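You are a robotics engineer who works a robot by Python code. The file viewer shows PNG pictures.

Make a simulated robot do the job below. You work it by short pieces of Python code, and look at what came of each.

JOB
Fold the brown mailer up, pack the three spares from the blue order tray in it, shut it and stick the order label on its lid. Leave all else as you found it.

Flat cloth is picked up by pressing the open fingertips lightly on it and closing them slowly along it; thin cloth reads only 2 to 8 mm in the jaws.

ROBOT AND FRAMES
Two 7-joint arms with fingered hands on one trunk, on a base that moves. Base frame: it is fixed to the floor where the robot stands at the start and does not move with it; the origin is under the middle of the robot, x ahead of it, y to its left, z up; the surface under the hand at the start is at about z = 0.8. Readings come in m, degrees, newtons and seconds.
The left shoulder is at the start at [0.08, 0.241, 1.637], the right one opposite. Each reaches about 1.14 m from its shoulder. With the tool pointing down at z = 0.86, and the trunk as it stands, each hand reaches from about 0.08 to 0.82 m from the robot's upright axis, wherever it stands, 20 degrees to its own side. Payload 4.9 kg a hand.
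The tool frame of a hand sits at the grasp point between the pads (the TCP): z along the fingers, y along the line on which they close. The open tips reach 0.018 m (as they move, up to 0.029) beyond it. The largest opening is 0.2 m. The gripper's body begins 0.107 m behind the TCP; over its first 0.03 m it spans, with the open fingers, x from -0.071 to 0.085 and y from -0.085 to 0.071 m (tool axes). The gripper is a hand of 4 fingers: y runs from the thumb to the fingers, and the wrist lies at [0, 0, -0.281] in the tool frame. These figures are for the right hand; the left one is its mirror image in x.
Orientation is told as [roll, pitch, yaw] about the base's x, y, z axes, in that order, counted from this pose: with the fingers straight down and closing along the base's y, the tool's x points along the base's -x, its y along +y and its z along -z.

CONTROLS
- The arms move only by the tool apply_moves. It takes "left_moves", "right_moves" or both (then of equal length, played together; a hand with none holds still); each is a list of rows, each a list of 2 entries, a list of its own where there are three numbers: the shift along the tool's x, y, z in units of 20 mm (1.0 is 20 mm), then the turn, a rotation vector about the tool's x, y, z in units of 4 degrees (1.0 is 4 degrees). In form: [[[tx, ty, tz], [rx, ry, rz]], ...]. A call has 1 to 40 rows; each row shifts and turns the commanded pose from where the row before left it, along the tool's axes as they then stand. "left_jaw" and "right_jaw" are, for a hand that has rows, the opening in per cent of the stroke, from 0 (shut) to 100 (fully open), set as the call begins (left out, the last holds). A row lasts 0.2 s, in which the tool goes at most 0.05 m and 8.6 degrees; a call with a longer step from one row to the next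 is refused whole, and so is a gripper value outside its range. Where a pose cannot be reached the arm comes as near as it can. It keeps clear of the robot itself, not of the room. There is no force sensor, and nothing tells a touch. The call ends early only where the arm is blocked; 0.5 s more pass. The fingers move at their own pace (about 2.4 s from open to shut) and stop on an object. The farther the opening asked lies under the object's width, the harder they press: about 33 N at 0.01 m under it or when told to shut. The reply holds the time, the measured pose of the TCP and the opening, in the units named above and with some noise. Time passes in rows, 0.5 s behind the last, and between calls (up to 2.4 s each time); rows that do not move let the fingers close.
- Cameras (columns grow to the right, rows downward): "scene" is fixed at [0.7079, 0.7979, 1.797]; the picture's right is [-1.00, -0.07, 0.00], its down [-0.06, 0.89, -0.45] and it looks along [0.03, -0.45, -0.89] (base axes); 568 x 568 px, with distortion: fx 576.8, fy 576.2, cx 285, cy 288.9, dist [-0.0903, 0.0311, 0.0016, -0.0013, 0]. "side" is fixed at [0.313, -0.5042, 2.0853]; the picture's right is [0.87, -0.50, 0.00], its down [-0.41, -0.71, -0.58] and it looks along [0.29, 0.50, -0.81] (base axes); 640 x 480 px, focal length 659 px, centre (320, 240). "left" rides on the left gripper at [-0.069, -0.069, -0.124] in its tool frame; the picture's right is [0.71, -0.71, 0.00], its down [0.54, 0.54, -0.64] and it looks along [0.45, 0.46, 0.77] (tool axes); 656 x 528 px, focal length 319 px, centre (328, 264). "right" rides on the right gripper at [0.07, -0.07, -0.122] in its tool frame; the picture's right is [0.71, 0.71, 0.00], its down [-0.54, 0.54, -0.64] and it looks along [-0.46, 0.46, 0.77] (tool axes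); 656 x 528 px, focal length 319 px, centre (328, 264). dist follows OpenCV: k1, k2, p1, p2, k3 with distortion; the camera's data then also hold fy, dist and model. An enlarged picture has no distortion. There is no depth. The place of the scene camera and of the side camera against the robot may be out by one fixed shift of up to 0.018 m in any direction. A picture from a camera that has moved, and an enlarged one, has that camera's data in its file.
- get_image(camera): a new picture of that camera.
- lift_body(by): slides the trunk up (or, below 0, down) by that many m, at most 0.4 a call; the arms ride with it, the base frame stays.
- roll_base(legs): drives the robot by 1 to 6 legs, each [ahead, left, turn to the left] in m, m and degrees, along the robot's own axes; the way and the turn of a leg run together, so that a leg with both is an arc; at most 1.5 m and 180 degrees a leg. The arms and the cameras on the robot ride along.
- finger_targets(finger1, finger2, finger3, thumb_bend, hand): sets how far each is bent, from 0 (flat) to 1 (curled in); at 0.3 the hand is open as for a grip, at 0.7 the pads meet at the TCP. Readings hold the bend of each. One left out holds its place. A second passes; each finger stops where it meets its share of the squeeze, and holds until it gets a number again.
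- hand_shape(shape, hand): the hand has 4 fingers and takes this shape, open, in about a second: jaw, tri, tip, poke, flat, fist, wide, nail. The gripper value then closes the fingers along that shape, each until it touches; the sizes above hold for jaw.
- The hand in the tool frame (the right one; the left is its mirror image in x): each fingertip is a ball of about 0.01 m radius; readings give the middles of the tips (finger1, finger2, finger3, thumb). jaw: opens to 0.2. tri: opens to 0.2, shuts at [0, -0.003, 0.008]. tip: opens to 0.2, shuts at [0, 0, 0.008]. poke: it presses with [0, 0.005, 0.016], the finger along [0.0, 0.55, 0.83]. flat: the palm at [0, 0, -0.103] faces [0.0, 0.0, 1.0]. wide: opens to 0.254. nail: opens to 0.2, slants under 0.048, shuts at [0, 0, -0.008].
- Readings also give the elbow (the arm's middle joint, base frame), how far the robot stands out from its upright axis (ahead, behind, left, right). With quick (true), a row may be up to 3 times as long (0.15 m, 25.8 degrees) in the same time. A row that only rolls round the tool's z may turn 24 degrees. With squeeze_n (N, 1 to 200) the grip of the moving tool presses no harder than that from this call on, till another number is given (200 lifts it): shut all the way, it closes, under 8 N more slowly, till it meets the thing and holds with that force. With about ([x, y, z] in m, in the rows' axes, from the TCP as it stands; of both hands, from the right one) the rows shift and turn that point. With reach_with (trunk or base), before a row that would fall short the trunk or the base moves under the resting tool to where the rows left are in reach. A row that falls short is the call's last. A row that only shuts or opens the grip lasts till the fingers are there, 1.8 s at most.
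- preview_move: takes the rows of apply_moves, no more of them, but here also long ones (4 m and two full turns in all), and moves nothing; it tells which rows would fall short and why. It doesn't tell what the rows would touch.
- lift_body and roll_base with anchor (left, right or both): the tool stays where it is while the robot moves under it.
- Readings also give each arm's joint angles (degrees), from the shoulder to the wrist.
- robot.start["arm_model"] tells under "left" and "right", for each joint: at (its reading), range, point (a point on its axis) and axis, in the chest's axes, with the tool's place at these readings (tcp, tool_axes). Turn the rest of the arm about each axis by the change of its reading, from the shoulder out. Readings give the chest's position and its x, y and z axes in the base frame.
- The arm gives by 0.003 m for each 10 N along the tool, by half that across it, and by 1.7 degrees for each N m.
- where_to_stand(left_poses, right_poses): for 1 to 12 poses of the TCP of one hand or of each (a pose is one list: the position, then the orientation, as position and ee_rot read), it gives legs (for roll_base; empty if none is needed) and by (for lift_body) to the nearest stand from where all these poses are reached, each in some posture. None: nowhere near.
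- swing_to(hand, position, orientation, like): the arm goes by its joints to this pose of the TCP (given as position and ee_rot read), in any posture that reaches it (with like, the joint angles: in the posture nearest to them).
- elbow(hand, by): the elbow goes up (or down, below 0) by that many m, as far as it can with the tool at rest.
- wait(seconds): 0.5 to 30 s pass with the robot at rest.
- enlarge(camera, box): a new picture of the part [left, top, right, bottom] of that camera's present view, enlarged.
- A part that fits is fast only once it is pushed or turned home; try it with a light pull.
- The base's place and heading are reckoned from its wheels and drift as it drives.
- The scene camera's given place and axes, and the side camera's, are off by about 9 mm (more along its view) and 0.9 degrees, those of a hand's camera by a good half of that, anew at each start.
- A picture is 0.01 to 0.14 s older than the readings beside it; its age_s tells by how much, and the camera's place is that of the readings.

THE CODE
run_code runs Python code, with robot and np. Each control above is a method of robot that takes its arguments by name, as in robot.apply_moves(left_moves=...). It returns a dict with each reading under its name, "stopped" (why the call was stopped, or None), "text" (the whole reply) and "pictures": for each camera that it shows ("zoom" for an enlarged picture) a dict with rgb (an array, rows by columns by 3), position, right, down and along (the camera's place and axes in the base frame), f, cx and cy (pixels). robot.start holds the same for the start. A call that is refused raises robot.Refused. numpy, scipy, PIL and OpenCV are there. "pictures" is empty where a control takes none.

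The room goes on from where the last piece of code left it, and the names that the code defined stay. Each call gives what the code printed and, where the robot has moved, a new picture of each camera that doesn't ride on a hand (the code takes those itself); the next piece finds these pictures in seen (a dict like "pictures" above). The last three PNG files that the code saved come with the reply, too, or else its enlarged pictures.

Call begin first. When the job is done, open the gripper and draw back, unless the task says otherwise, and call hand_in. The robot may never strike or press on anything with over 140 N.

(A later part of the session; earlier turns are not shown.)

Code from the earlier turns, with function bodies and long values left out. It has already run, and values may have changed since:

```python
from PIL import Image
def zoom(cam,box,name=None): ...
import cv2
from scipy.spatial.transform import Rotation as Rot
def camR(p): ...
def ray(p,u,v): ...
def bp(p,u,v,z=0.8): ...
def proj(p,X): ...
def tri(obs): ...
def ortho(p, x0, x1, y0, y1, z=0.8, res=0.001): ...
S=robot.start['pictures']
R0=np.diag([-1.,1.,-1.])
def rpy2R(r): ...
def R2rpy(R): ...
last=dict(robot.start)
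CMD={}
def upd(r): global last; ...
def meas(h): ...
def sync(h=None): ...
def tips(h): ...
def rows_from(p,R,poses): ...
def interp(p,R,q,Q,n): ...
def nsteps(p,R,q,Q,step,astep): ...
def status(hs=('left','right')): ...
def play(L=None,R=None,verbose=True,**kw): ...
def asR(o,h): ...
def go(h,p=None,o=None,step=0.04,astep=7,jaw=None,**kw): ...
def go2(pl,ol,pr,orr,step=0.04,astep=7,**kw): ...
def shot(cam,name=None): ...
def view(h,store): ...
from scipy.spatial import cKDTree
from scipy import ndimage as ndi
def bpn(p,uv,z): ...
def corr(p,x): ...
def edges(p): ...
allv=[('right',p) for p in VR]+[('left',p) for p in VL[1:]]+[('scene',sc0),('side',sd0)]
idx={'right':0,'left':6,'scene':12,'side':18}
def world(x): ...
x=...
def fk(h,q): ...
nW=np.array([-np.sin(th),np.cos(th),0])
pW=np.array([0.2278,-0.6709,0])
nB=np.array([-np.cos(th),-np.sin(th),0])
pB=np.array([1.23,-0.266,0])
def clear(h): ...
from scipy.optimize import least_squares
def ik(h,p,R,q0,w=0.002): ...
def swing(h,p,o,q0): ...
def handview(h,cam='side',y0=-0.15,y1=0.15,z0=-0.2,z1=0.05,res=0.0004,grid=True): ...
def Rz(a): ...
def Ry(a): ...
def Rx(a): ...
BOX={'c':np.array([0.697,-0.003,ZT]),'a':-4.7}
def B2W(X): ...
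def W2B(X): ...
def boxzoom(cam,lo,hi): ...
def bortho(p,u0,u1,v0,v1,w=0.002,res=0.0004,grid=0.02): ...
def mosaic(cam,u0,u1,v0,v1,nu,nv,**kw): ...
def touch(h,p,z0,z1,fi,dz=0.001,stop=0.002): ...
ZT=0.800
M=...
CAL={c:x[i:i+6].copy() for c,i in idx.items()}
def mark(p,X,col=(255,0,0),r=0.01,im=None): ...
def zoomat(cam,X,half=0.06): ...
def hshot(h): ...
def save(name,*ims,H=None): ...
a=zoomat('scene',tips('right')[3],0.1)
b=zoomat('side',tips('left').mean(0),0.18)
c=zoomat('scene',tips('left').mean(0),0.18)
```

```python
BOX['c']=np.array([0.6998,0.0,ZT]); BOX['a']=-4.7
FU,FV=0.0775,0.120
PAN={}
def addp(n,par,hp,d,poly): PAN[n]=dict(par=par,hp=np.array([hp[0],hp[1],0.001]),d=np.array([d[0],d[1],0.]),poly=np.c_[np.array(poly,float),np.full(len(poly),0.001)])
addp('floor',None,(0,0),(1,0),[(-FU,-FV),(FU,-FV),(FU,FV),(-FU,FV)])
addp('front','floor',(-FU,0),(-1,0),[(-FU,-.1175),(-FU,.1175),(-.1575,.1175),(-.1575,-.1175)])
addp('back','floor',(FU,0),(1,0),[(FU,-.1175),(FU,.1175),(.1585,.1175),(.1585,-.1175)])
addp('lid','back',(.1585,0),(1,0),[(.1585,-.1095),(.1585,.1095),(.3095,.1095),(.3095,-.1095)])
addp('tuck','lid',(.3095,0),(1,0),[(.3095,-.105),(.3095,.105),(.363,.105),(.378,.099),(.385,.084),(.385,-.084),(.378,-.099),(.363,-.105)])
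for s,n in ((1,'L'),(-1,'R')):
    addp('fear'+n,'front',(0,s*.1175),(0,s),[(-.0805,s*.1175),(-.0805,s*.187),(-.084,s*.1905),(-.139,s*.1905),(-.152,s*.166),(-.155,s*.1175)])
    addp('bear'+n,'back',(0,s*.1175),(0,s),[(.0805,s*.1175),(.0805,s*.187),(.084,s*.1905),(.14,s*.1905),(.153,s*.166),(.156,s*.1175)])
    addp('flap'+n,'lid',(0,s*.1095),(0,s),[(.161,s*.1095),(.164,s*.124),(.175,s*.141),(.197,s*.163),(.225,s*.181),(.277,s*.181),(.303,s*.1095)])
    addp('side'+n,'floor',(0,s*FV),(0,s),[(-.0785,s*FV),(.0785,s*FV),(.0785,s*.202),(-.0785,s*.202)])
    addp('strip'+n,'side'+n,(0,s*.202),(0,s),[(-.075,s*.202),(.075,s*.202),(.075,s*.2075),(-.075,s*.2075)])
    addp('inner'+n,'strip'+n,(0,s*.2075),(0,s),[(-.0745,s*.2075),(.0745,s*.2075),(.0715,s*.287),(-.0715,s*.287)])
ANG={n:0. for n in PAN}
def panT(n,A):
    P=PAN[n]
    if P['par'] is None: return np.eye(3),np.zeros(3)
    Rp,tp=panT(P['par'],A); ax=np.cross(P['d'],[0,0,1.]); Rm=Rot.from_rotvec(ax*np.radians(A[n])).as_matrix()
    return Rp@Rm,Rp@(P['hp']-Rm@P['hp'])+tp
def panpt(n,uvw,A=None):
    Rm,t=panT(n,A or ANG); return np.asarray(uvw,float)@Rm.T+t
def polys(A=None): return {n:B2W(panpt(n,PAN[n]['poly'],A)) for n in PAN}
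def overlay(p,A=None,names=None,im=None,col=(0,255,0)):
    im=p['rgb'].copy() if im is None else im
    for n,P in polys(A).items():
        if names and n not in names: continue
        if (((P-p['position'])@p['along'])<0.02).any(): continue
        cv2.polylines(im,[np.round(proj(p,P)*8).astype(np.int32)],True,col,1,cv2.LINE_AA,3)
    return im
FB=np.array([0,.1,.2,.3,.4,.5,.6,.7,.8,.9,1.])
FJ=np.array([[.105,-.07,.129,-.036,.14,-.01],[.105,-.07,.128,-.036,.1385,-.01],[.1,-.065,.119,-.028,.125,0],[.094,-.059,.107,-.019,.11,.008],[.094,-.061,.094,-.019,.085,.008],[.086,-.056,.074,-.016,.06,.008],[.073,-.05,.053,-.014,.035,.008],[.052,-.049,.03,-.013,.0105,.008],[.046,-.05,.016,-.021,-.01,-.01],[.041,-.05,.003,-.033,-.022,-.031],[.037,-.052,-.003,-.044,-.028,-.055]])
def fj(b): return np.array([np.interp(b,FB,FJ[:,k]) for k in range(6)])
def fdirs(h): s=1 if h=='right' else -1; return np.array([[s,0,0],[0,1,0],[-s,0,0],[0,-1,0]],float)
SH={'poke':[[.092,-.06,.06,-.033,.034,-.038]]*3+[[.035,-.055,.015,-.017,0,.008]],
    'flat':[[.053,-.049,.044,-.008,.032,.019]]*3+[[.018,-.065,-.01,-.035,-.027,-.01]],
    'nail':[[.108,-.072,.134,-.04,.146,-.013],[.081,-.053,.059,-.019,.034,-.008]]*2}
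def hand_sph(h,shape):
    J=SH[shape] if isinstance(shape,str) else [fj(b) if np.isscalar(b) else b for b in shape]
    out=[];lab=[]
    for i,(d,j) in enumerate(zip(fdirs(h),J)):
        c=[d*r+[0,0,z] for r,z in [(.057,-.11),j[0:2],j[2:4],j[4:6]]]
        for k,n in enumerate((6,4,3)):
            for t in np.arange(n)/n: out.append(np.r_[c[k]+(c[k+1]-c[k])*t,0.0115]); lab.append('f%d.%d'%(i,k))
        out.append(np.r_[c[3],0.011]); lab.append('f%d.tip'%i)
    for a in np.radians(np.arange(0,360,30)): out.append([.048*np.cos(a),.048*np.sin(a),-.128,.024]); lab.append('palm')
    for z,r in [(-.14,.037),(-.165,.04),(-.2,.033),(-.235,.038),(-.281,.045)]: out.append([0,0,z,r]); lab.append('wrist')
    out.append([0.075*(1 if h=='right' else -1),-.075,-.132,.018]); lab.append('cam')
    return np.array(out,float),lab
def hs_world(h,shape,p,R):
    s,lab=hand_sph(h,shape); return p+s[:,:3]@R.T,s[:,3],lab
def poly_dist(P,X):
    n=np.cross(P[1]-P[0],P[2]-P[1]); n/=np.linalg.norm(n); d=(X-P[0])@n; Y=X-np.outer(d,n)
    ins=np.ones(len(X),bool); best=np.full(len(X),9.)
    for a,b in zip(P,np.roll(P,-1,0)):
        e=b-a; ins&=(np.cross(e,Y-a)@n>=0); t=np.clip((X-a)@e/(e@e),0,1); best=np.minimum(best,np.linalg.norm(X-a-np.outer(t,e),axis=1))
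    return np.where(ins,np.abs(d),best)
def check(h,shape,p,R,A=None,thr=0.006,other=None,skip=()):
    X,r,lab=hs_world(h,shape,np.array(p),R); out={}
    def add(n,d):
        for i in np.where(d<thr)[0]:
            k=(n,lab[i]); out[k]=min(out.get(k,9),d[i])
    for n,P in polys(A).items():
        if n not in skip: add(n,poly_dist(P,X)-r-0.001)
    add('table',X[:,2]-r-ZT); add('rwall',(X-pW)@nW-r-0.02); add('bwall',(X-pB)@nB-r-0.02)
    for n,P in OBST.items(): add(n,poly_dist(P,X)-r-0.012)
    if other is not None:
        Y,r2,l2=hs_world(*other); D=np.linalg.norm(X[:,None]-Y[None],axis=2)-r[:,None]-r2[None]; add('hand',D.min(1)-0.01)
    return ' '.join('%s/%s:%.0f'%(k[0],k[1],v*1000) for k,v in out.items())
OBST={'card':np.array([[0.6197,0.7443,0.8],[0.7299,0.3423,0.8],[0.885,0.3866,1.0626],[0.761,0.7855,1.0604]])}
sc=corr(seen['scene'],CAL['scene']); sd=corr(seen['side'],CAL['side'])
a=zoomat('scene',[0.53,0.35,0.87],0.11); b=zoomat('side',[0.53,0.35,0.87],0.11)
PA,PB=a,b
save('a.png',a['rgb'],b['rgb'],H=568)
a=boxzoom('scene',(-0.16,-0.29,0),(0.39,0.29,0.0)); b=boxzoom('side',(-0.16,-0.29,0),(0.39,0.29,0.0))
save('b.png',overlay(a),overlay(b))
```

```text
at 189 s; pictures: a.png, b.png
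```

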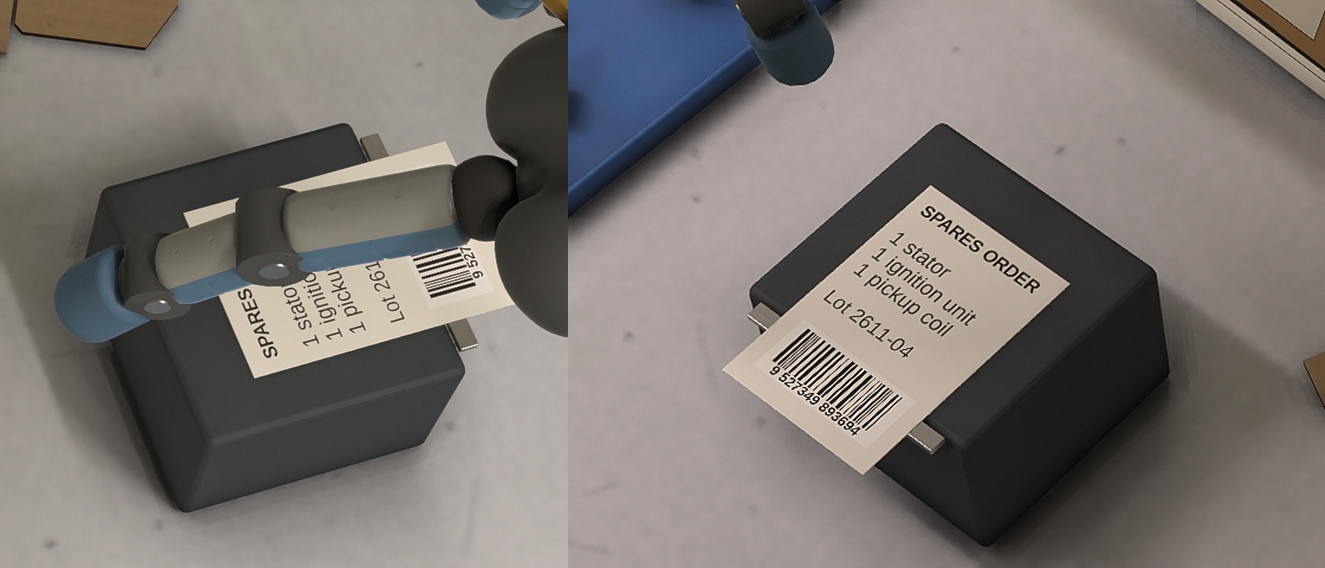

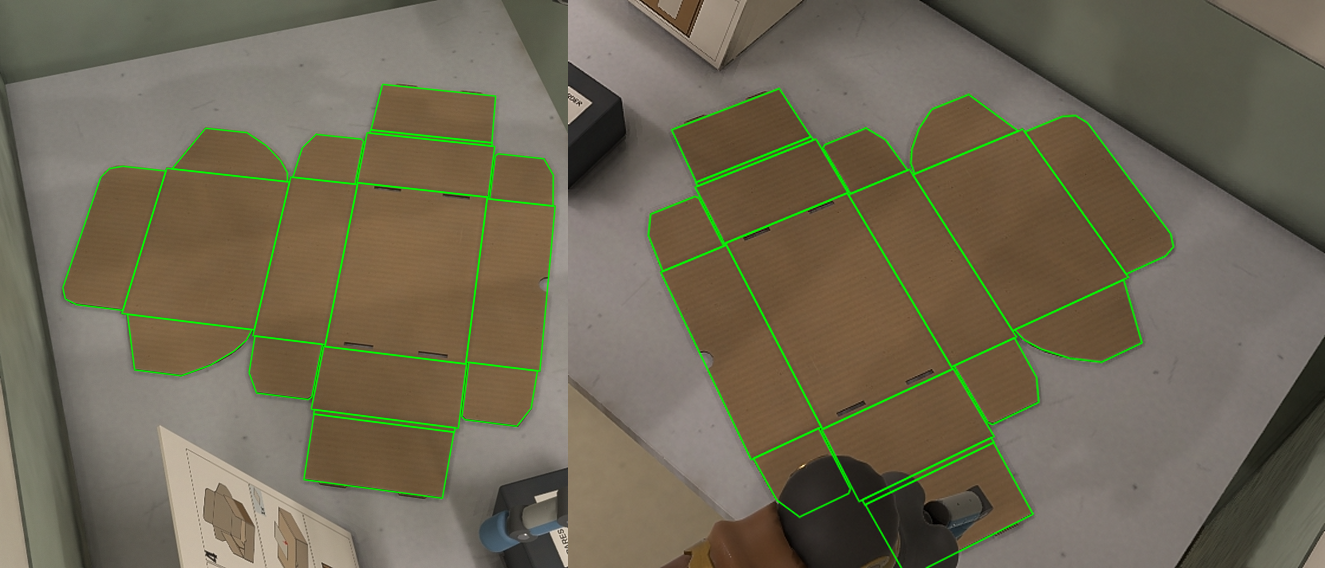

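```python
k=480/568
C=[tri([(PA,*a),(PB,(b[0]-568)*k,b[1]*k)]) for a,b in [((350,125),(965,445)),((103,188),(1157,272)),((210,443),(943,124)),((464,370),(750,295))]]
for c in C: print(c)
print('label',[tri([(PA,*a),(PB,(b[0]-568)*k,b[1]*k)]) for a,b in [((446,142),(864,474)),((184,212),(1070,284)),((254,378),(930,185))]])
PT=np.array([c[0] for c in C]); PT[:,2]=PT[:,2].mean()
OBST['pr_top']=PT
for i in range(4):
    a,b=PT[i],PT[(i+1)%4]; OBST['pr%d'%i]=np.array([a,b,[b[0],b[1],.8],[a[0],a[1],.8]])
def RB(yaw=0,tilt=0,az=0):
    # tool down, turned by yaw (box frame), then leaned so that it points toward azimuth az (box frame) by tilt
    return Rz(BOX['a'])@Rz(az)@Ry(-tilt)@Rz(yaw-az)@R0
TH=np.array([0,0,0.008])
def tcp_for(X,R,t=TH): return B2W(X)-R@np.asarray(t)
Rs=RB(-90,42,0); print(Rs)
pr=tcp_for([-0.185,-0.05,0.03],Rs)
Rl=RB(0,0,0); pl=B2W([0.02,0.055,0.031+0.03])
print(check('right','poke',pr,Rs,other=('left','flat',pl,Rl)))
upd(robot.hand_shape(shape='flat',hand='left'))
go('left',[0.52,0.3,1.03],[0,-5,0]); go('left',pl+[0,0,0.08],Rl); go('left',pl,Rl); clear('left')
go('right',pr+[0,0,0.05],Rs); go('right',pr,Rs); clear('right'); print(last['left_fingertips'])
```

```text
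(array([0.5025, 0.2769, 0.8737]), [np.float64(0.0014907165121228834), np.float64(0.0014907165121229133)])
(array([0.6022, 0.3128, 0.8729]), [np.float64(0.0008150845512814501), np.float64(0.0008150845512814285)])
(array([0.5603, 0.4213, 0.8723]), [np.float64(0.0011732532747981764), np.float64(0.0011732532747980775)])
(array([0.4606, 0.383 , 0.871 ]), [np.float64(0.0007811697198490966), np.float64(0.0007811697198490089)])
label [(array([0.4641, 0.283 , 0.8751]), [np.float64(0.0013706078629444874), np.float64(0.0013706078629445798)]), (array([0.5698, 0.3229, 0.8753]), [np.float64(0.000711790031363656), np.float64(0.0007117900313637631)]), (array([0.5429, 0.3939, 0.8749]), [np.float64(0.0006652858053666335), np.float64(0.000665285805366539)])]
[[ 0.0819  0.7406  0.6669]
 [ 0.9966 -0.0609 -0.0548]
 [-0.      0.6691 -0.7431]]

left p [0.5195 0.2977 1.0289] rpy [0.1, -4.9, -0.1] err mm [-0.5 -2.3 -1.1] deg [ 0.1  0.1 -0.1] w 0.0002
left p [0.7198 0.0489 0.9419] rpy [0.3, 0.1, -4.3] err mm [-4.4 -4.3  0.9] deg [0.3 0.1 0.4] w 0.0002
left p [0.7229 0.0528 0.8618] rpy [0.2, 0.0, -4.3] err mm [-1.3 -0.4  0.8] deg [ 0.2 -0.   0.4] w 0.0002
left elbow [0.3357 0.146  1.2828] wall clr elbow 0.735 wrist 0.518 q [-22.4, 32.5, 13.1, 44.9, -7.4, -76.6, 98.5]
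right p [ 0.505  -0.0331  0.8867] rpy [42.1, -0.1, -94.8] err mm [-1.   1.1  0.8] deg [-0.1 -0.1 -0.1] w 0.0
right p [ 0.5045 -0.0343  0.8338] rpy [42.1, 0.0, -94.7] err mm [-1.5 -0.1 -2.1] deg [-0.  -0.1 -0. ] w 0.0
right elbow [ 0.0055 -0.2549  1.1955] wall clr elbow 0.466 wrist 0.586 q [-20.9, -14.4, -16.1, 88.5, -42.1, -47.5, 61.7]
[[-0.0324, 0.0051, 0.0192], [0.0003, 0.0362, 0.0196], [0.0323, 0.0034, 0.0193], [-0.0008, 0.0269, -0.0102]]
at 201 s; pictures: scene, side
```

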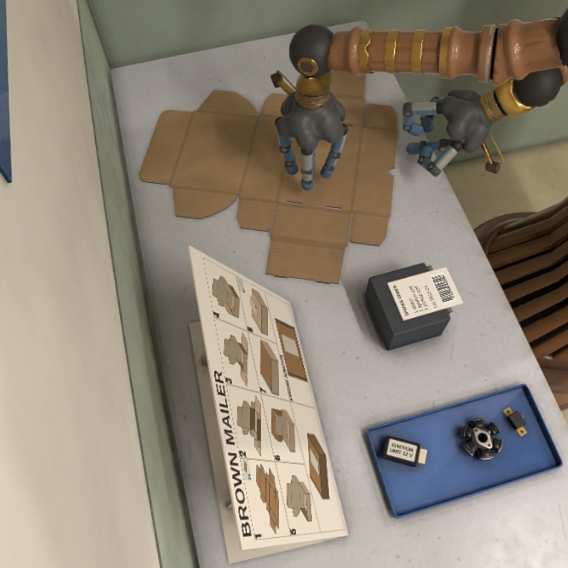

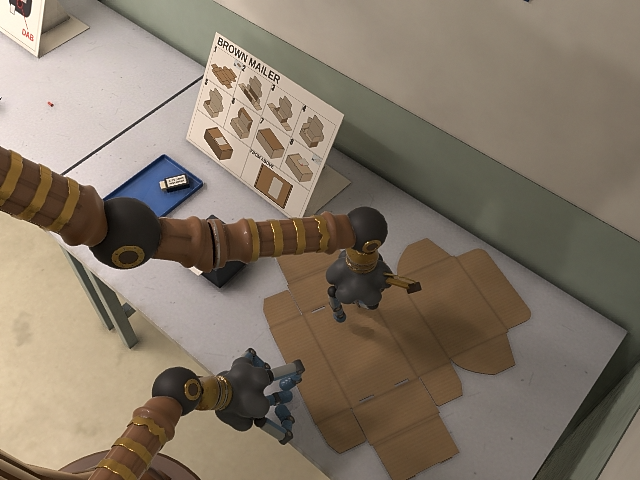

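```python
go('left',[pl[0],pl[1],0.838],step=0.01)
for z in [0.834,0.832,0.830,0.828,0.827]:
    go('left',[pl[0],pl[1],z]); 
print(tips('left'))
for hh in [0.018,0.015,0.014,0.013,0.012,0.011,0.010]:
    go('right',tcp_for([-0.185,-0.05,hh],Rs),verbose=False); print(hh,W2B(tips('right')[3]),last['right_fingertips'][3])
a=zoomat('scene',tips('right')[3],0.06); b=zoomat('side',tips('right')[3],0.06)
save('a.png',a['rgb'],b['rgb'],hshot('right')['rgb'])
```

```text
left p [0.7236 0.0528 0.837 ] rpy [0.2, 0.1, -4.3] err mm [-0.6 -0.4 -1. ] deg [0.2 0.1 0.4] w 0.0002
left p [0.7234 0.0526 0.8332] rpy [0.2, 0.1, -4.4] err mm [-0.8 -0.6 -0.8] deg [0.2 0.1 0.3] w 0.0002
left p [0.7241 0.0539 0.8327] rpy [0.2, 0.1, -4.3] err mm [-0.1  0.7  0.7] deg [0.2 0.1 0.4] w 0.1954
left p [0.724  0.0537 0.8326] rpy [0.3, -0.2, -4.5] err mm [-0.2  0.5  2.6] deg [ 0.3 -0.2  0.2] w 0.0003
left p [0.7238 0.0512 0.8326] rpy [0.5, -0.1, -4.4] err mm [-0.4 -2.   4.6] deg [ 0.5 -0.1  0.3] w 0.0003
left p [0.7238 0.0539 0.8326] rpy [0.6, 0.0, -4.3] err mm [-0.4  0.7  5.6] deg [ 0.6 -0.   0.4] w 0.1956
[[0.7553 0.057  0.8139]
 [0.7244 0.0874 0.813 ]
 [0.6921 0.0585 0.8134]
 [0.7255 0.0805 0.8408]]
0.018 [-0.1857 -0.0521  0.0164] [-0.0003, -0.0001, 0.0083]
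0.015 [-0.1849 -0.0516  0.0147] [-0.0003, -0.0001, 0.0083]
0.014 [-0.1838 -0.051   0.0128] [-0.0003, -0.0001, 0.0083]
0.013 [-0.1845 -0.0501  0.0118] [-0.0003, -0.0001, 0.0083]
0.012 [-0.1865 -0.0524  0.0112] [-0.0003, -0.0001, 0.0083]
0.011 [-0.1861 -0.0519  0.0109] [-0.0003, -0.0001, 0.0083]
0.01 [-0.1863 -0.0495  0.0103] [-0.0003, -0.0001, 0.0083]
at 211 s; pictures: scene, side
```

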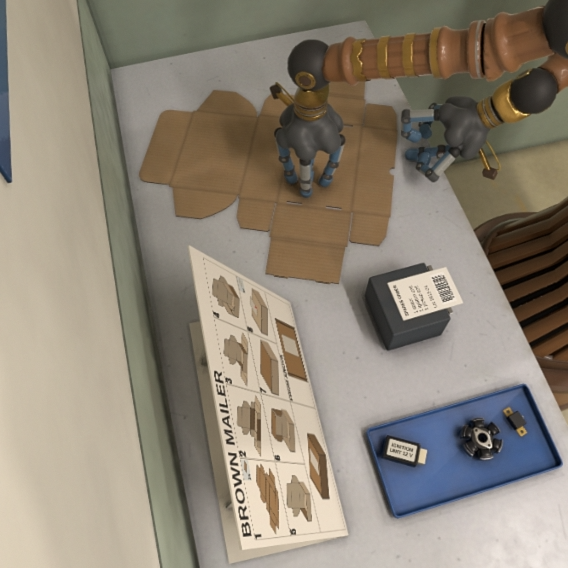

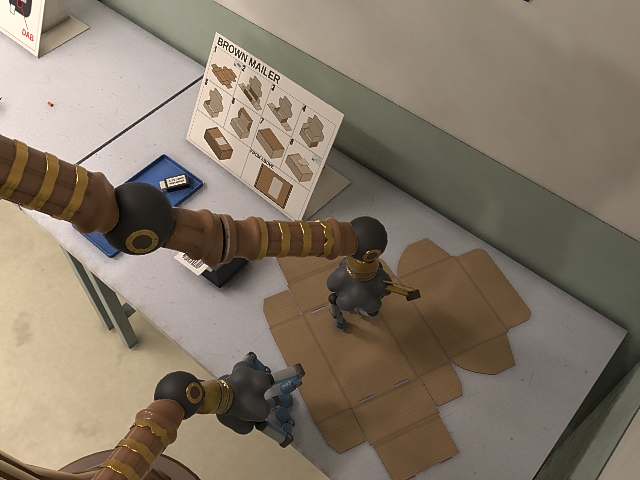

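```python
def save(name,*ims,H=None):
    H=H or max(i.shape[0] for i in ims)
    W=sum(i.shape[1]*H/i.shape[0] for i in ims)
    if W>1900: H=int(H*1900/W)
    Image.fromarray(np.hstack([cv2.resize(i,(int(i.shape[1]*H/i.shape[0]),H),interpolation=cv2.INTER_AREA if H<i.shape[0] else cv2.INTER_CUBIC) if i.shape[0]!=H else i for i in ims])).save(name)
for u in [-0.18,-0.175,-0.171,-0.168,-0.165,-0.162,-0.159,-0.156,-0.153]:
    go('right',tcp_for([u,-0.05,0.0095],Rs),verbose=False); t=W2B(tips('right')[3]); print(u,t,last['right_fingertips'][3])
    if u-t[0]>0.006: break
a=zoomat('scene',tips('right')[3],0.07); b=zoomat('side',tips('right')[3],0.07)
save('a.png',overlay(a),overlay(b),hshot('right')['rgb'])
```

```text
-0.18 [-0.1814 -0.0489  0.0098] [-0.0003, -0.0001, 0.0083]
-0.175 [-0.1763 -0.0486  0.0093] [0.0001, 0.001, 0.0079]
-0.171 [-0.1727 -0.0495  0.0106] [0.0, -0.0004, 0.0076]
-0.168 [-0.1688 -0.0501  0.0097] [0.0, -0.0004, 0.0076]
-0.165 [-0.1679 -0.0503  0.0102] [0.0, -0.0004, 0.0076]
-0.162 [-0.1653 -0.049   0.0103] [0.0, -0.0004, 0.0076]
-0.159 [-0.162  -0.0496  0.0098] [0.0, -0.0004, 0.0076]
-0.156 [-0.1595 -0.0498  0.0098] [-0.0003, -0.0012, 0.0079]
-0.153 [-0.1578 -0.0481  0.0096] [0.0005, -0.0012, 0.0087]
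at 217 s; pictures: scene, side, a.png
```

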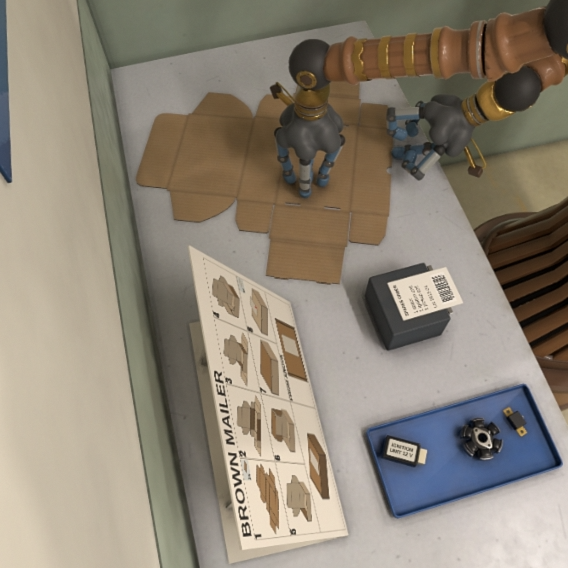

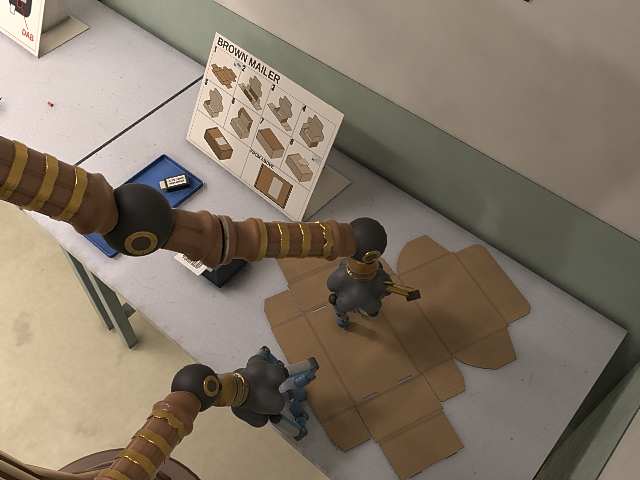

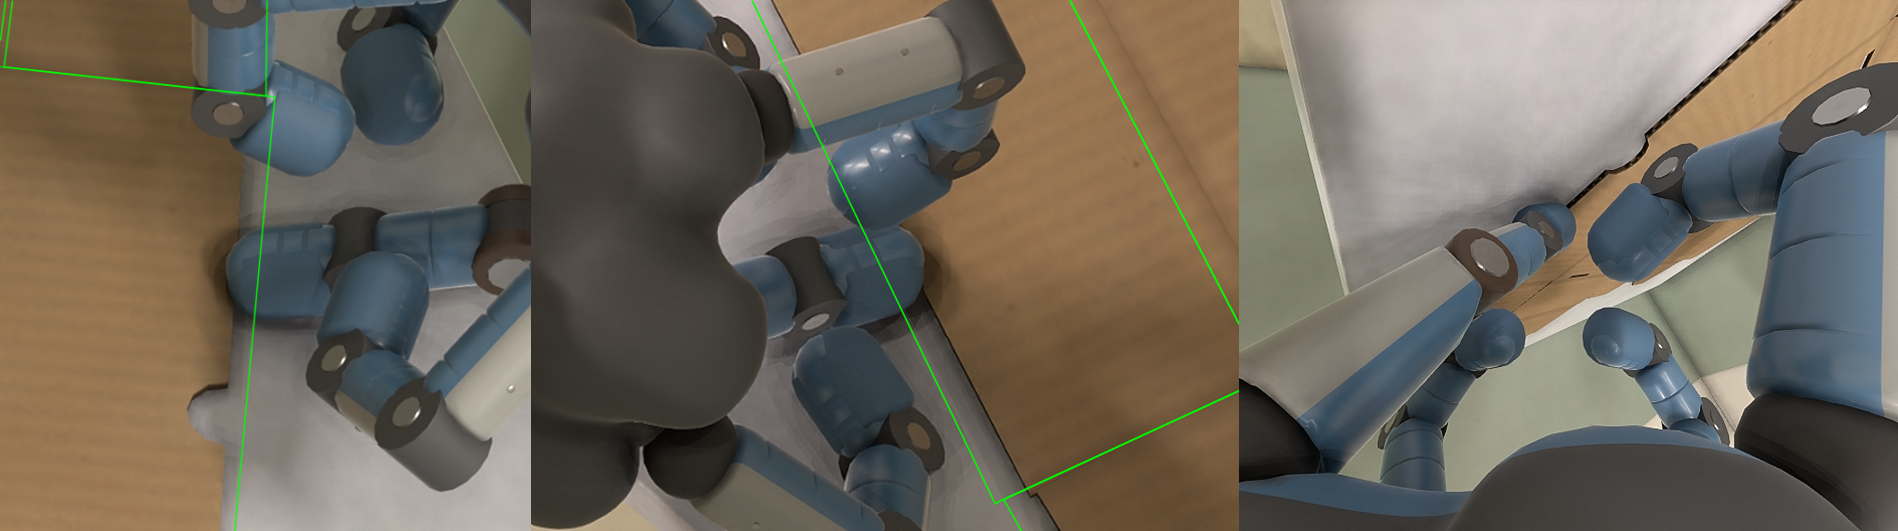

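```python
go('right',tcp_for([-0.18,-0.05,0.02],Rs),step=0.02); go('right',tcp_for([-0.19,-0.07,0.09],Rs))
def edge_field(p):
    im=cv2.GaussianBlur(p['rgb'].astype(np.float32),(0,0),0.8)
    return (im[...,0]-im[...,2])/(im.sum(2)+1e-3),im.mean(2)
def fit_pose(ps,names=None,A=None,rng=12,free=()):
    # fits box pose (and the angles in free) to brown/grey edges
    A=dict(A or ANG); F=[edge_field(p) for p in ps]
    segs=[]
    for n in (names or PAN):
        P=PAN[n]['poly']
        for a,b in zip(P,np.roll(P,-1,0)):
            L=np.linalg.norm(b-a)
            for t in np.arange(0.004,L-0.003,0.005): segs.append((n,a+(b-a)*t/L,(b-a)/L))
    ns=[s[0] for s in segs]; X0=np.array([s[1] for s in segs]); T0=np.array([s[2] for s in segs]); ns=np.array(ns)
    def pts(y,X):
        AA=dict(A); AA.update({k:y[3+i] for i,k in enumerate(free)}); out=np.zeros_like(X)
        for n in set(ns): out[ns==n]=panpt(n,X[ns==n],AA)
        return np.array([y[0],y[1],ZT])+out@Rz(y[2]).T
    y=np.r_[BOX['c'][:2],BOX['a'],[A[k] for k in free]]
    for rg in [rng,rng,rng/2,4,3]:
        M=[]
        for p,(br,lum) in zip(ps,F):
            uv=proj(p,pts(y,X0)); t=proj(p,pts(y,X0+T0*0.001))-uv; t/=np.linalg.norm(t,axis=1)[:,None]; nr=np.c_[-t[:,1],t[:,0]]
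            ss=np.arange(-rg-3,rg+3.01,0.5); Q=uv[:,None]+ss[None,:,None]*nr[:,None]
            B=ndi.map_coordinates(br,[Q[...,1],Q[...,0]],order=1,cval=np.nan); Lm=ndi.map_coordinates(lum,[Q[...,1],Q[...,0]],order=1,cval=np.nan)
            ii=[];dd=[]
            for i in range(len(uv)):
                b=B[i]; cr=np.where((b[6:-7]-0.11)*(b[7:-6]-0.11)<0)[0]+6
                cr=[c for c in cr if (abs(b[c-6])<0.05 and Lm[i,c-6]>75 and b[c+6]>0.15) or (abs(b[c+6])<0.05 and Lm[i,c+6]>75 and b[c-6]>0.15)]
                if len(cr)==1: c=cr[0]; ii.append(i); dd.append(ss[c]+0.5*(0.11-b[c])/(b[c+1]-b[c]))
            ii=np.array(ii,int); M.append((p,ii,uv[ii]+np.array(dd)[:,None]*nr[ii] if len(ii) else np.zeros((0,2)),nr[ii]))
        y0=y.copy()
        s=least_squares(lambda y:np.concatenate([((proj(p,pts(y,X0))[ii]-q)*n).sum(1) for p,ii,q,n in M]+[(y-y0)[3:]*0.02]),y,loss='cauchy',f_scale=max(0.7,rg/4),x_scale=np.r_[.001,.001,.2,[1]*len(free)]); y=s.x
    print('pose',y,'n',len(s.fun),'med',np.median(np.abs(s.fun)).round(2))
    BOX['c']=np.array([y[0],y[1],ZT]); BOX['a']=y[2]
    for i,k in enumerate(free): ANG[k]=y[3+i]
def look(lo=(-0.17,-0.3,0),hi=(0.4,0.3,0.05)): return [boxzoom('scene',lo,hi),boxzoom('side',lo,hi)]
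ps=look(); fit_pose(ps,rng=16)
save('a.png',*[overlay(p) for p in ps])
upd(robot.hand_shape(shape='nail',hand='right')); go('right',jaw=22); upd(robot.wait(seconds=1.5)); print(last['right_fingertips'])
```

```text
right p [ 0.5098 -0.0338  0.8252] rpy [41.8, 0.1, -94.6] err mm [-1.2  0.8 -0.7] deg [0.1 0.2 0.1] w 0.0
right p [ 0.501  -0.0531  0.8955] rpy [41.7, 0.0, -94.6] err mm [ 1.6  0.7 -0.4] deg [0.  0.3 0.1] w 0.0
pose [ 0.7059  0.0019 -3.2078] n 672 med 0.32
right p [ 0.502  -0.0538  0.8945] rpy [41.9, 0.0, -94.6] err mm [ 2.6 -0.  -1.4] deg [0.  0.1 0.1] w 0.0452
[[0.1437, -0.0007, -0.0117], [-0.0003, 0.0306, -0.0085], [-0.1434, -0.0003, -0.0098], [-0.0001, -0.032, -0.007]]
at 225 s; pictures: scene, side, a.png
```

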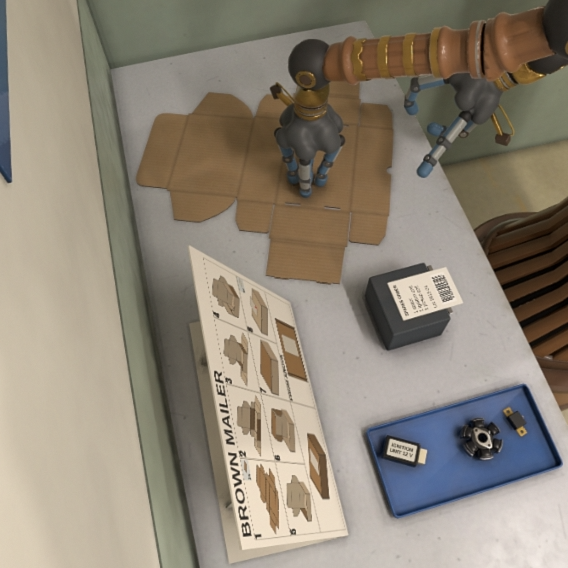

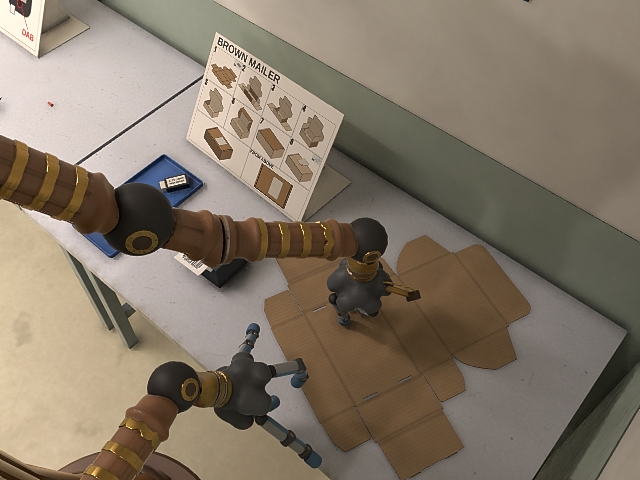

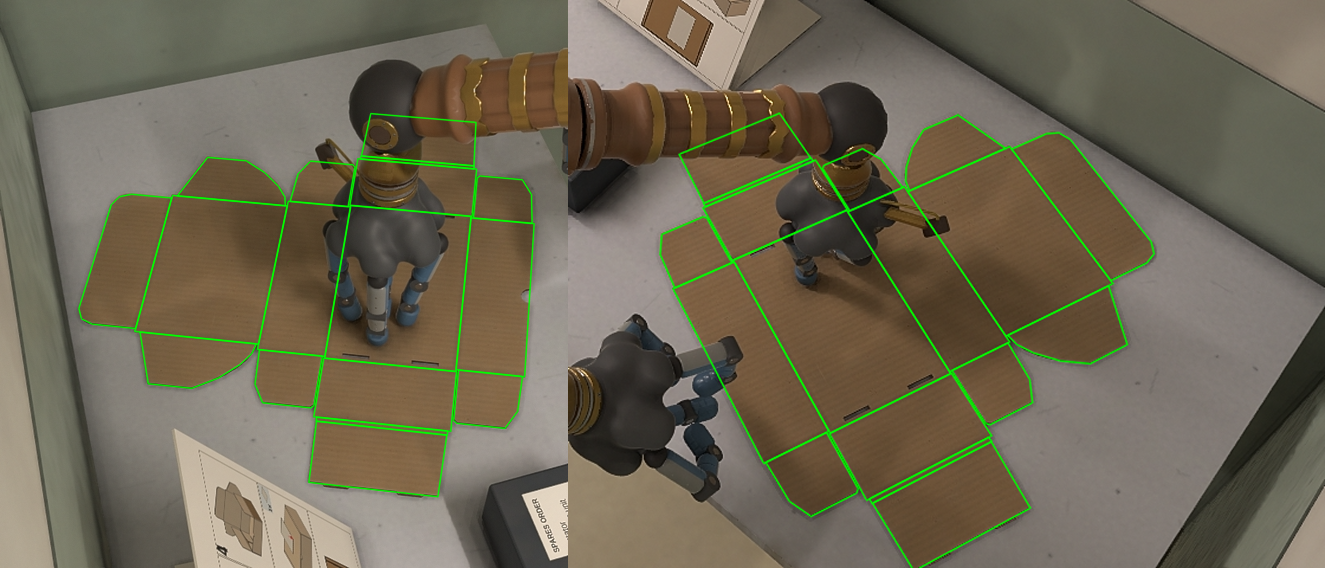

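```python
go('left',CMD['left'][0]+[0,0,-0.002],Rx(-0.7)@CMD['left'][1]); print(tips('left'))
NT=np.array([0,-0.032,-0.0075])
Rn=RB(-90,4,0)
pr=tcp_for([-0.18,-0.03,0.03],Rn,NT)
print(check('right','nail',pr,Rn,other=('left','flat',*meas('left'))))
go('right',pr+[0,0,0.05],Rn); go('right',pr,Rn,step=0.02); clear('right')
for hh in [0.02,0.016,0.014,0.013,0.012,0.011,0.010,0.009]:
    go('right',tcp_for([-0.18,-0.03,hh],Rn,NT),verbose=False); print(hh,W2B(tips('right')[3]),W2B(tips('right')[1]),last['right_fingertips'][3],round(meas('right')[0][2]-CMD['right'][0][2],4))
save('a.png',hshot('right')['rgb'],zoomat('scene',tips('right')[3],0.07)['rgb'])
```

```text
left p [0.7275 0.0541 0.8318] rpy [0.5, -0.3, -4.7] err mm [3.3 0.9 6.8] deg [ 1.2 -0.3  0. ] w 0.0
[[0.7523 0.0568 0.8144]
 [0.7289 0.0872 0.8139]
 [0.7033 0.0586 0.8147]
 [0.7295 0.0787 0.8401]]

right p [ 0.5552 -0.0183  0.8744] rpy [4.2, 0.1, -93.1] err mm [-1.7  1.5 -0.4] deg [ 0.1 -0.2  0.1] w 0.0431
right p [ 0.5557 -0.0195  0.8256] rpy [4.2, 0.0, -93.1] err mm [-1.2  0.3  0.8] deg [-0.  -0.2  0.1] w 0.0431
right elbow [ 0.1742 -0.2038  1.2   ] wall clr elbow 0.459 wrist 0.514 q [-17.2, 7.6, -10.6, 75.6, -0.9, -79.4, 31.0]
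0.02 [-0.1807 -0.0302  0.0183] [-0.1184 -0.0303  0.0244] [-0.0001, -0.032, -0.007] -0.0011
0.016 [-0.182  -0.0316  0.0158] [-0.1196 -0.0317  0.0218] [-0.0001, -0.032, -0.007] 0.0003
0.014 [-0.1812 -0.0319  0.0133] [-0.1189 -0.0319  0.0194] [-0.0001, -0.032, -0.007] -0.0001
0.013 [-0.1811 -0.0308  0.0128] [-0.1188 -0.0307  0.0189] [-0.0001, -0.032, -0.007] 0.0004
0.012 [-0.181  -0.0307  0.013 ] [-0.1187 -0.0306  0.0191] [-0.0001, -0.032, -0.007] 0.0016
0.011 [-0.1815 -0.0303  0.0121] [-0.1192 -0.0303  0.0182] [-0.0001, -0.032, -0.007] 0.0017
0.01 [-0.1806 -0.0305  0.0098] [-0.1183 -0.0305  0.0159] [-0.0001, -0.032, -0.007] 0.0004
0.009 [-0.1811 -0.0304  0.0095] [-0.1188 -0.0304  0.0156] [-0.0001, -0.032, -0.007] 0.0011
at 234 s; pictures: scene, side, a.png
```

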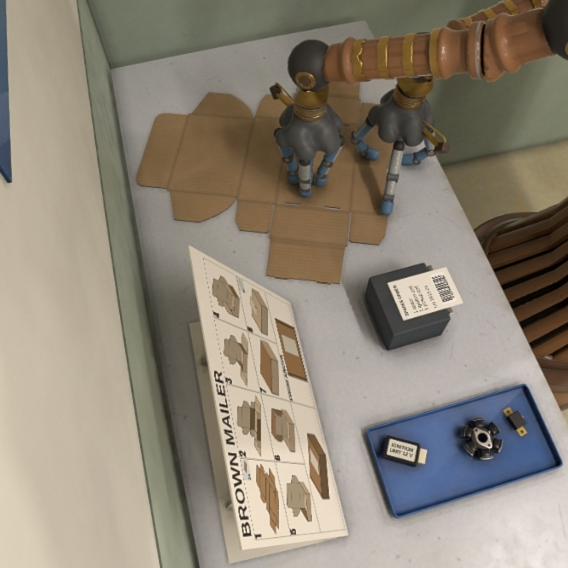

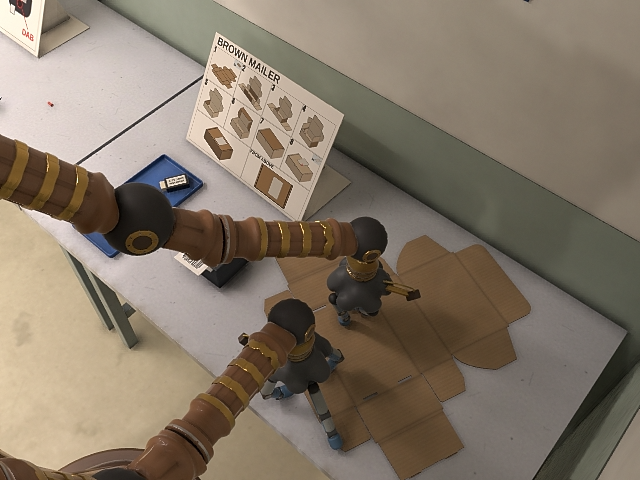

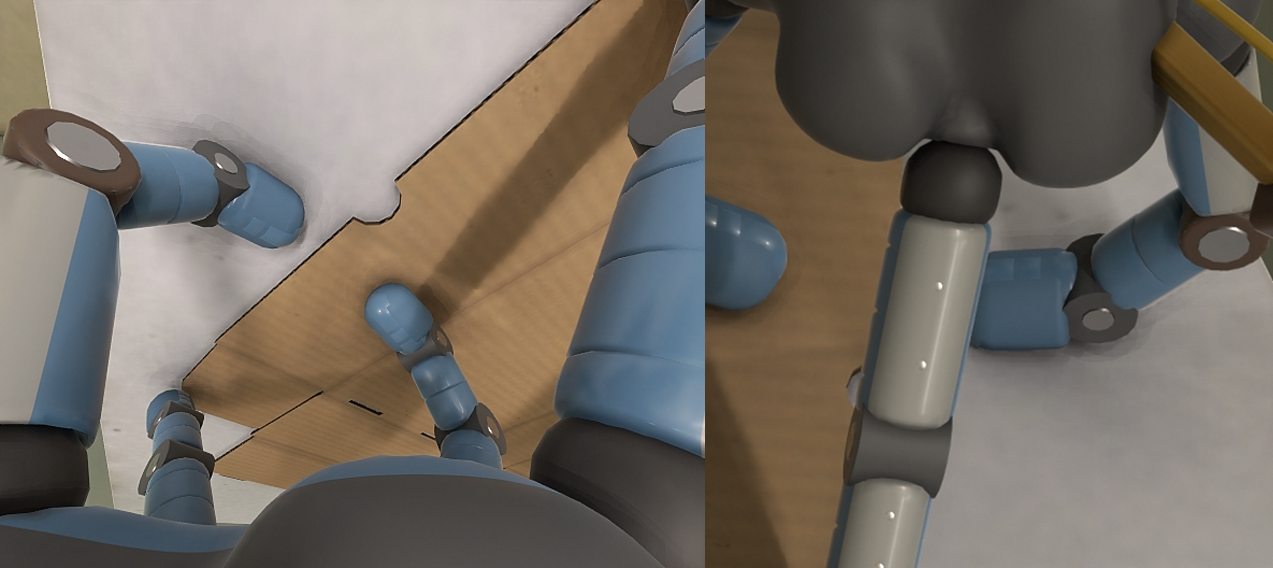

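```python
for hh in [0.008,0.007]:
    go('right',tcp_for([-0.18,-0.03,hh],Rn,NT),verbose=False); print(hh,W2B(tips('right')[3]),W2B(tips('right')[1]),last['right_fingertips'][3],round(meas('right')[0][2]-CMD['right'][0][2],4))
ims=[]
for u in [-0.175,-0.171,-0.168,-0.165,-0.162,-0.159]:
    go('right',tcp_for([u,-0.03,0.008],Rn,NT),verbose=False); t=W2B(tips('right')[3]); print(u,t,last['right_fingertips'][3],last['right_fingertips'][1])
    ims.append(zoom('right',[200,130,420,310])['rgb'])
    if u-t[0]>0.006: break
save('a.png',*ims[-3:])
ps=look(); save('b.png',*[overlay(p) for p in ps])
```

```text
0.008 [-0.1806 -0.0303  0.0094] [-0.1183 -0.0303  0.0155] [-0.0001, -0.032, -0.007] 0.002
0.007 [-0.1802 -0.0312  0.0108] [-0.1186 -0.031   0.0146] [-0.0004, -0.0311, -0.009] 0.0022
-0.175 [-0.1762 -0.0295  0.0096] [0.0001, -0.0306, -0.0082] [-0.0003, 0.0306, -0.0085]
-0.171 [-0.172  -0.03    0.0109] [0.0001, -0.0306, -0.0082] [-0.0003, 0.0306, -0.0085]
-0.168 [-0.1687 -0.029   0.0102] [-0.0002, -0.0315, -0.0082] [-0.0003, 0.0306, -0.0085]
-0.165 [-0.1655 -0.0318  0.0099] [-0.0002, -0.0315, -0.0082] [-0.0003, 0.0306, -0.0085]
-0.162 [-0.164  -0.0302  0.0107] [0.0005, -0.0334, -0.0076] [-0.0003, 0.0306, -0.0085]
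-0.159 [-0.1645 -0.0299  0.0085] [0.0004, -0.0345, -0.0068] [-0.0003, 0.0306, -0.0085]
at 239 s; pictures: scene, side, a.png, b.png
```

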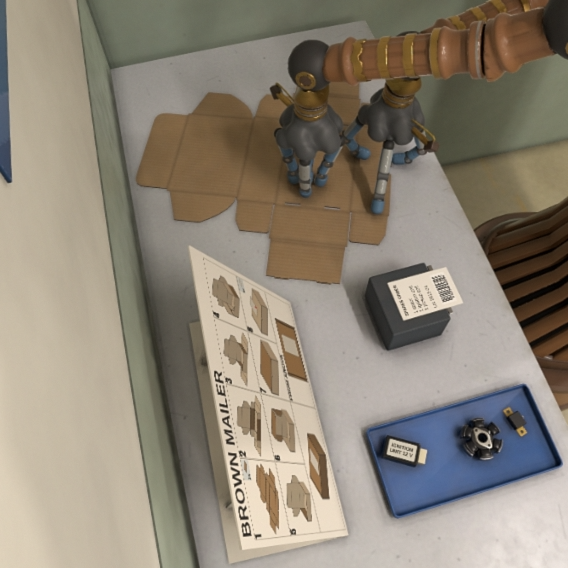

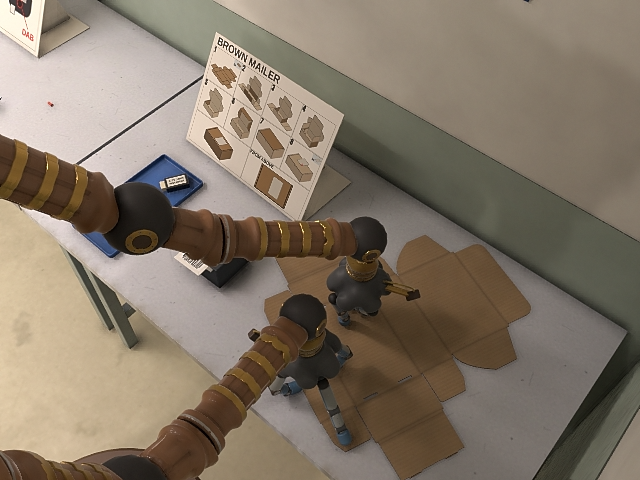

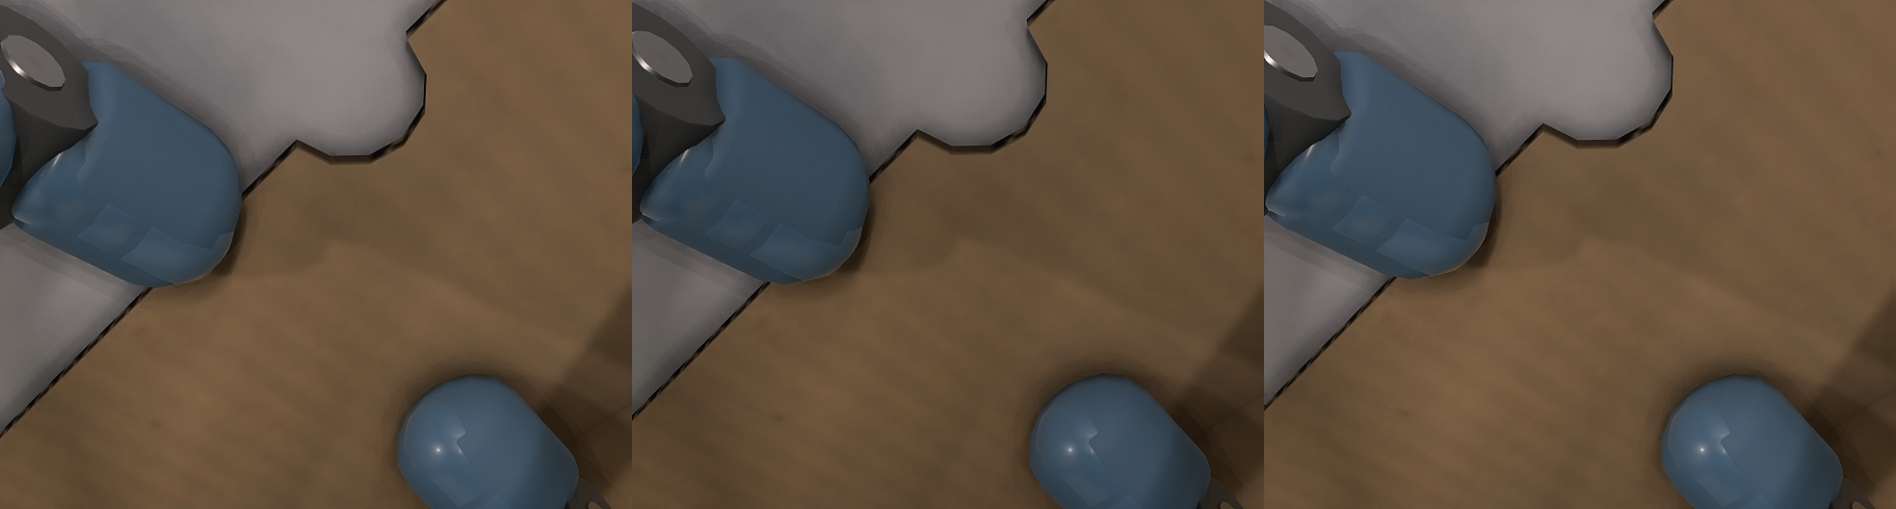

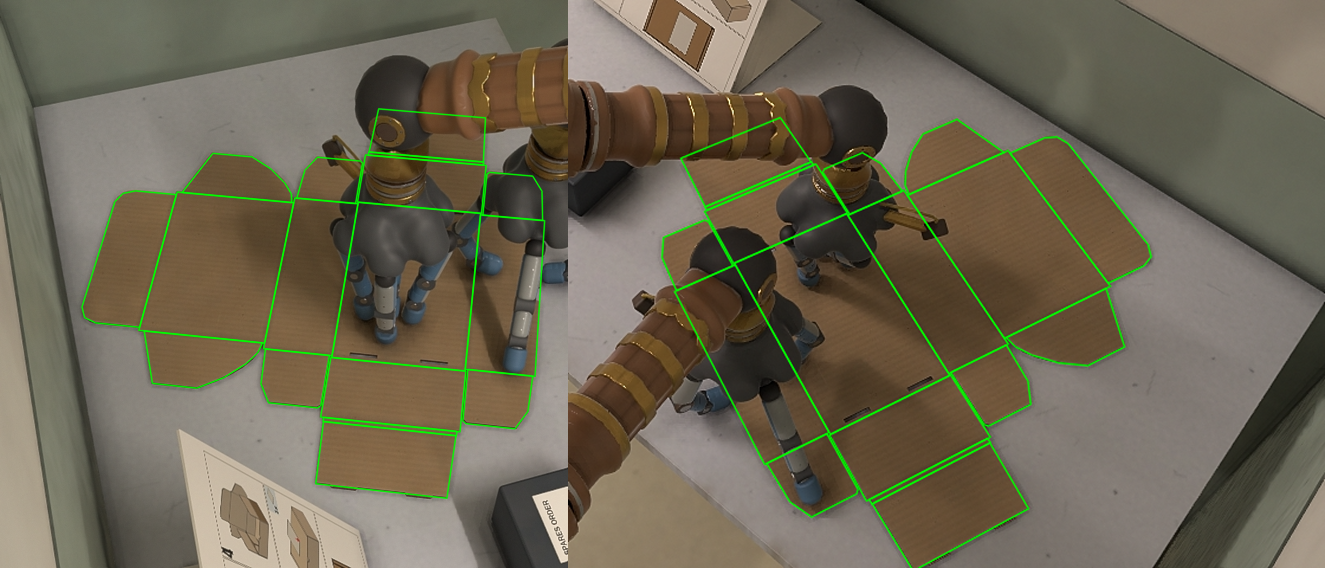

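```python
ims=[]
for u,hh in [(-0.159,0.010),(-0.159,0.012),(-0.159,0.014),(-0.159,0.017),(-0.158,0.021)]:
    go('right',tcp_for([u,-0.03,hh],Rn,NT),verbose=False); t=W2B(tips('right')[3]); print(u,hh,t,last['right_fingertips'][3],last['right_fingertips'][1])
    ims.append(zoom('right',[200,130,420,310])['rgb'])
save('a.png',*ims[-4:])
```

```text
-0.159 0.01 [-0.1643 -0.0313  0.0108] [0.0001, -0.033, -0.0078] [-0.0003, 0.0306, -0.0085]
-0.159 0.012 [-0.161  -0.0306  0.0118] [-0.0004, -0.032, -0.0071] [-0.0003, 0.0306, -0.0085]
-0.159 0.014 [-0.1622 -0.0304  0.0139] [-0.0003, -0.0321, -0.0085] [-0.0003, 0.0306, -0.0085]
-0.159 0.017 [-0.1619 -0.0312  0.0152] [-0.0001, -0.0328, -0.0065] [-0.0003, 0.0306, -0.0085]
-0.158 0.021 [-0.1563 -0.0295  0.024 ] [-0.0001, -0.0289, -0.0099] [-0.0003, 0.0306, -0.0085]
at 242 s; pictures: scene, side, a.png
```

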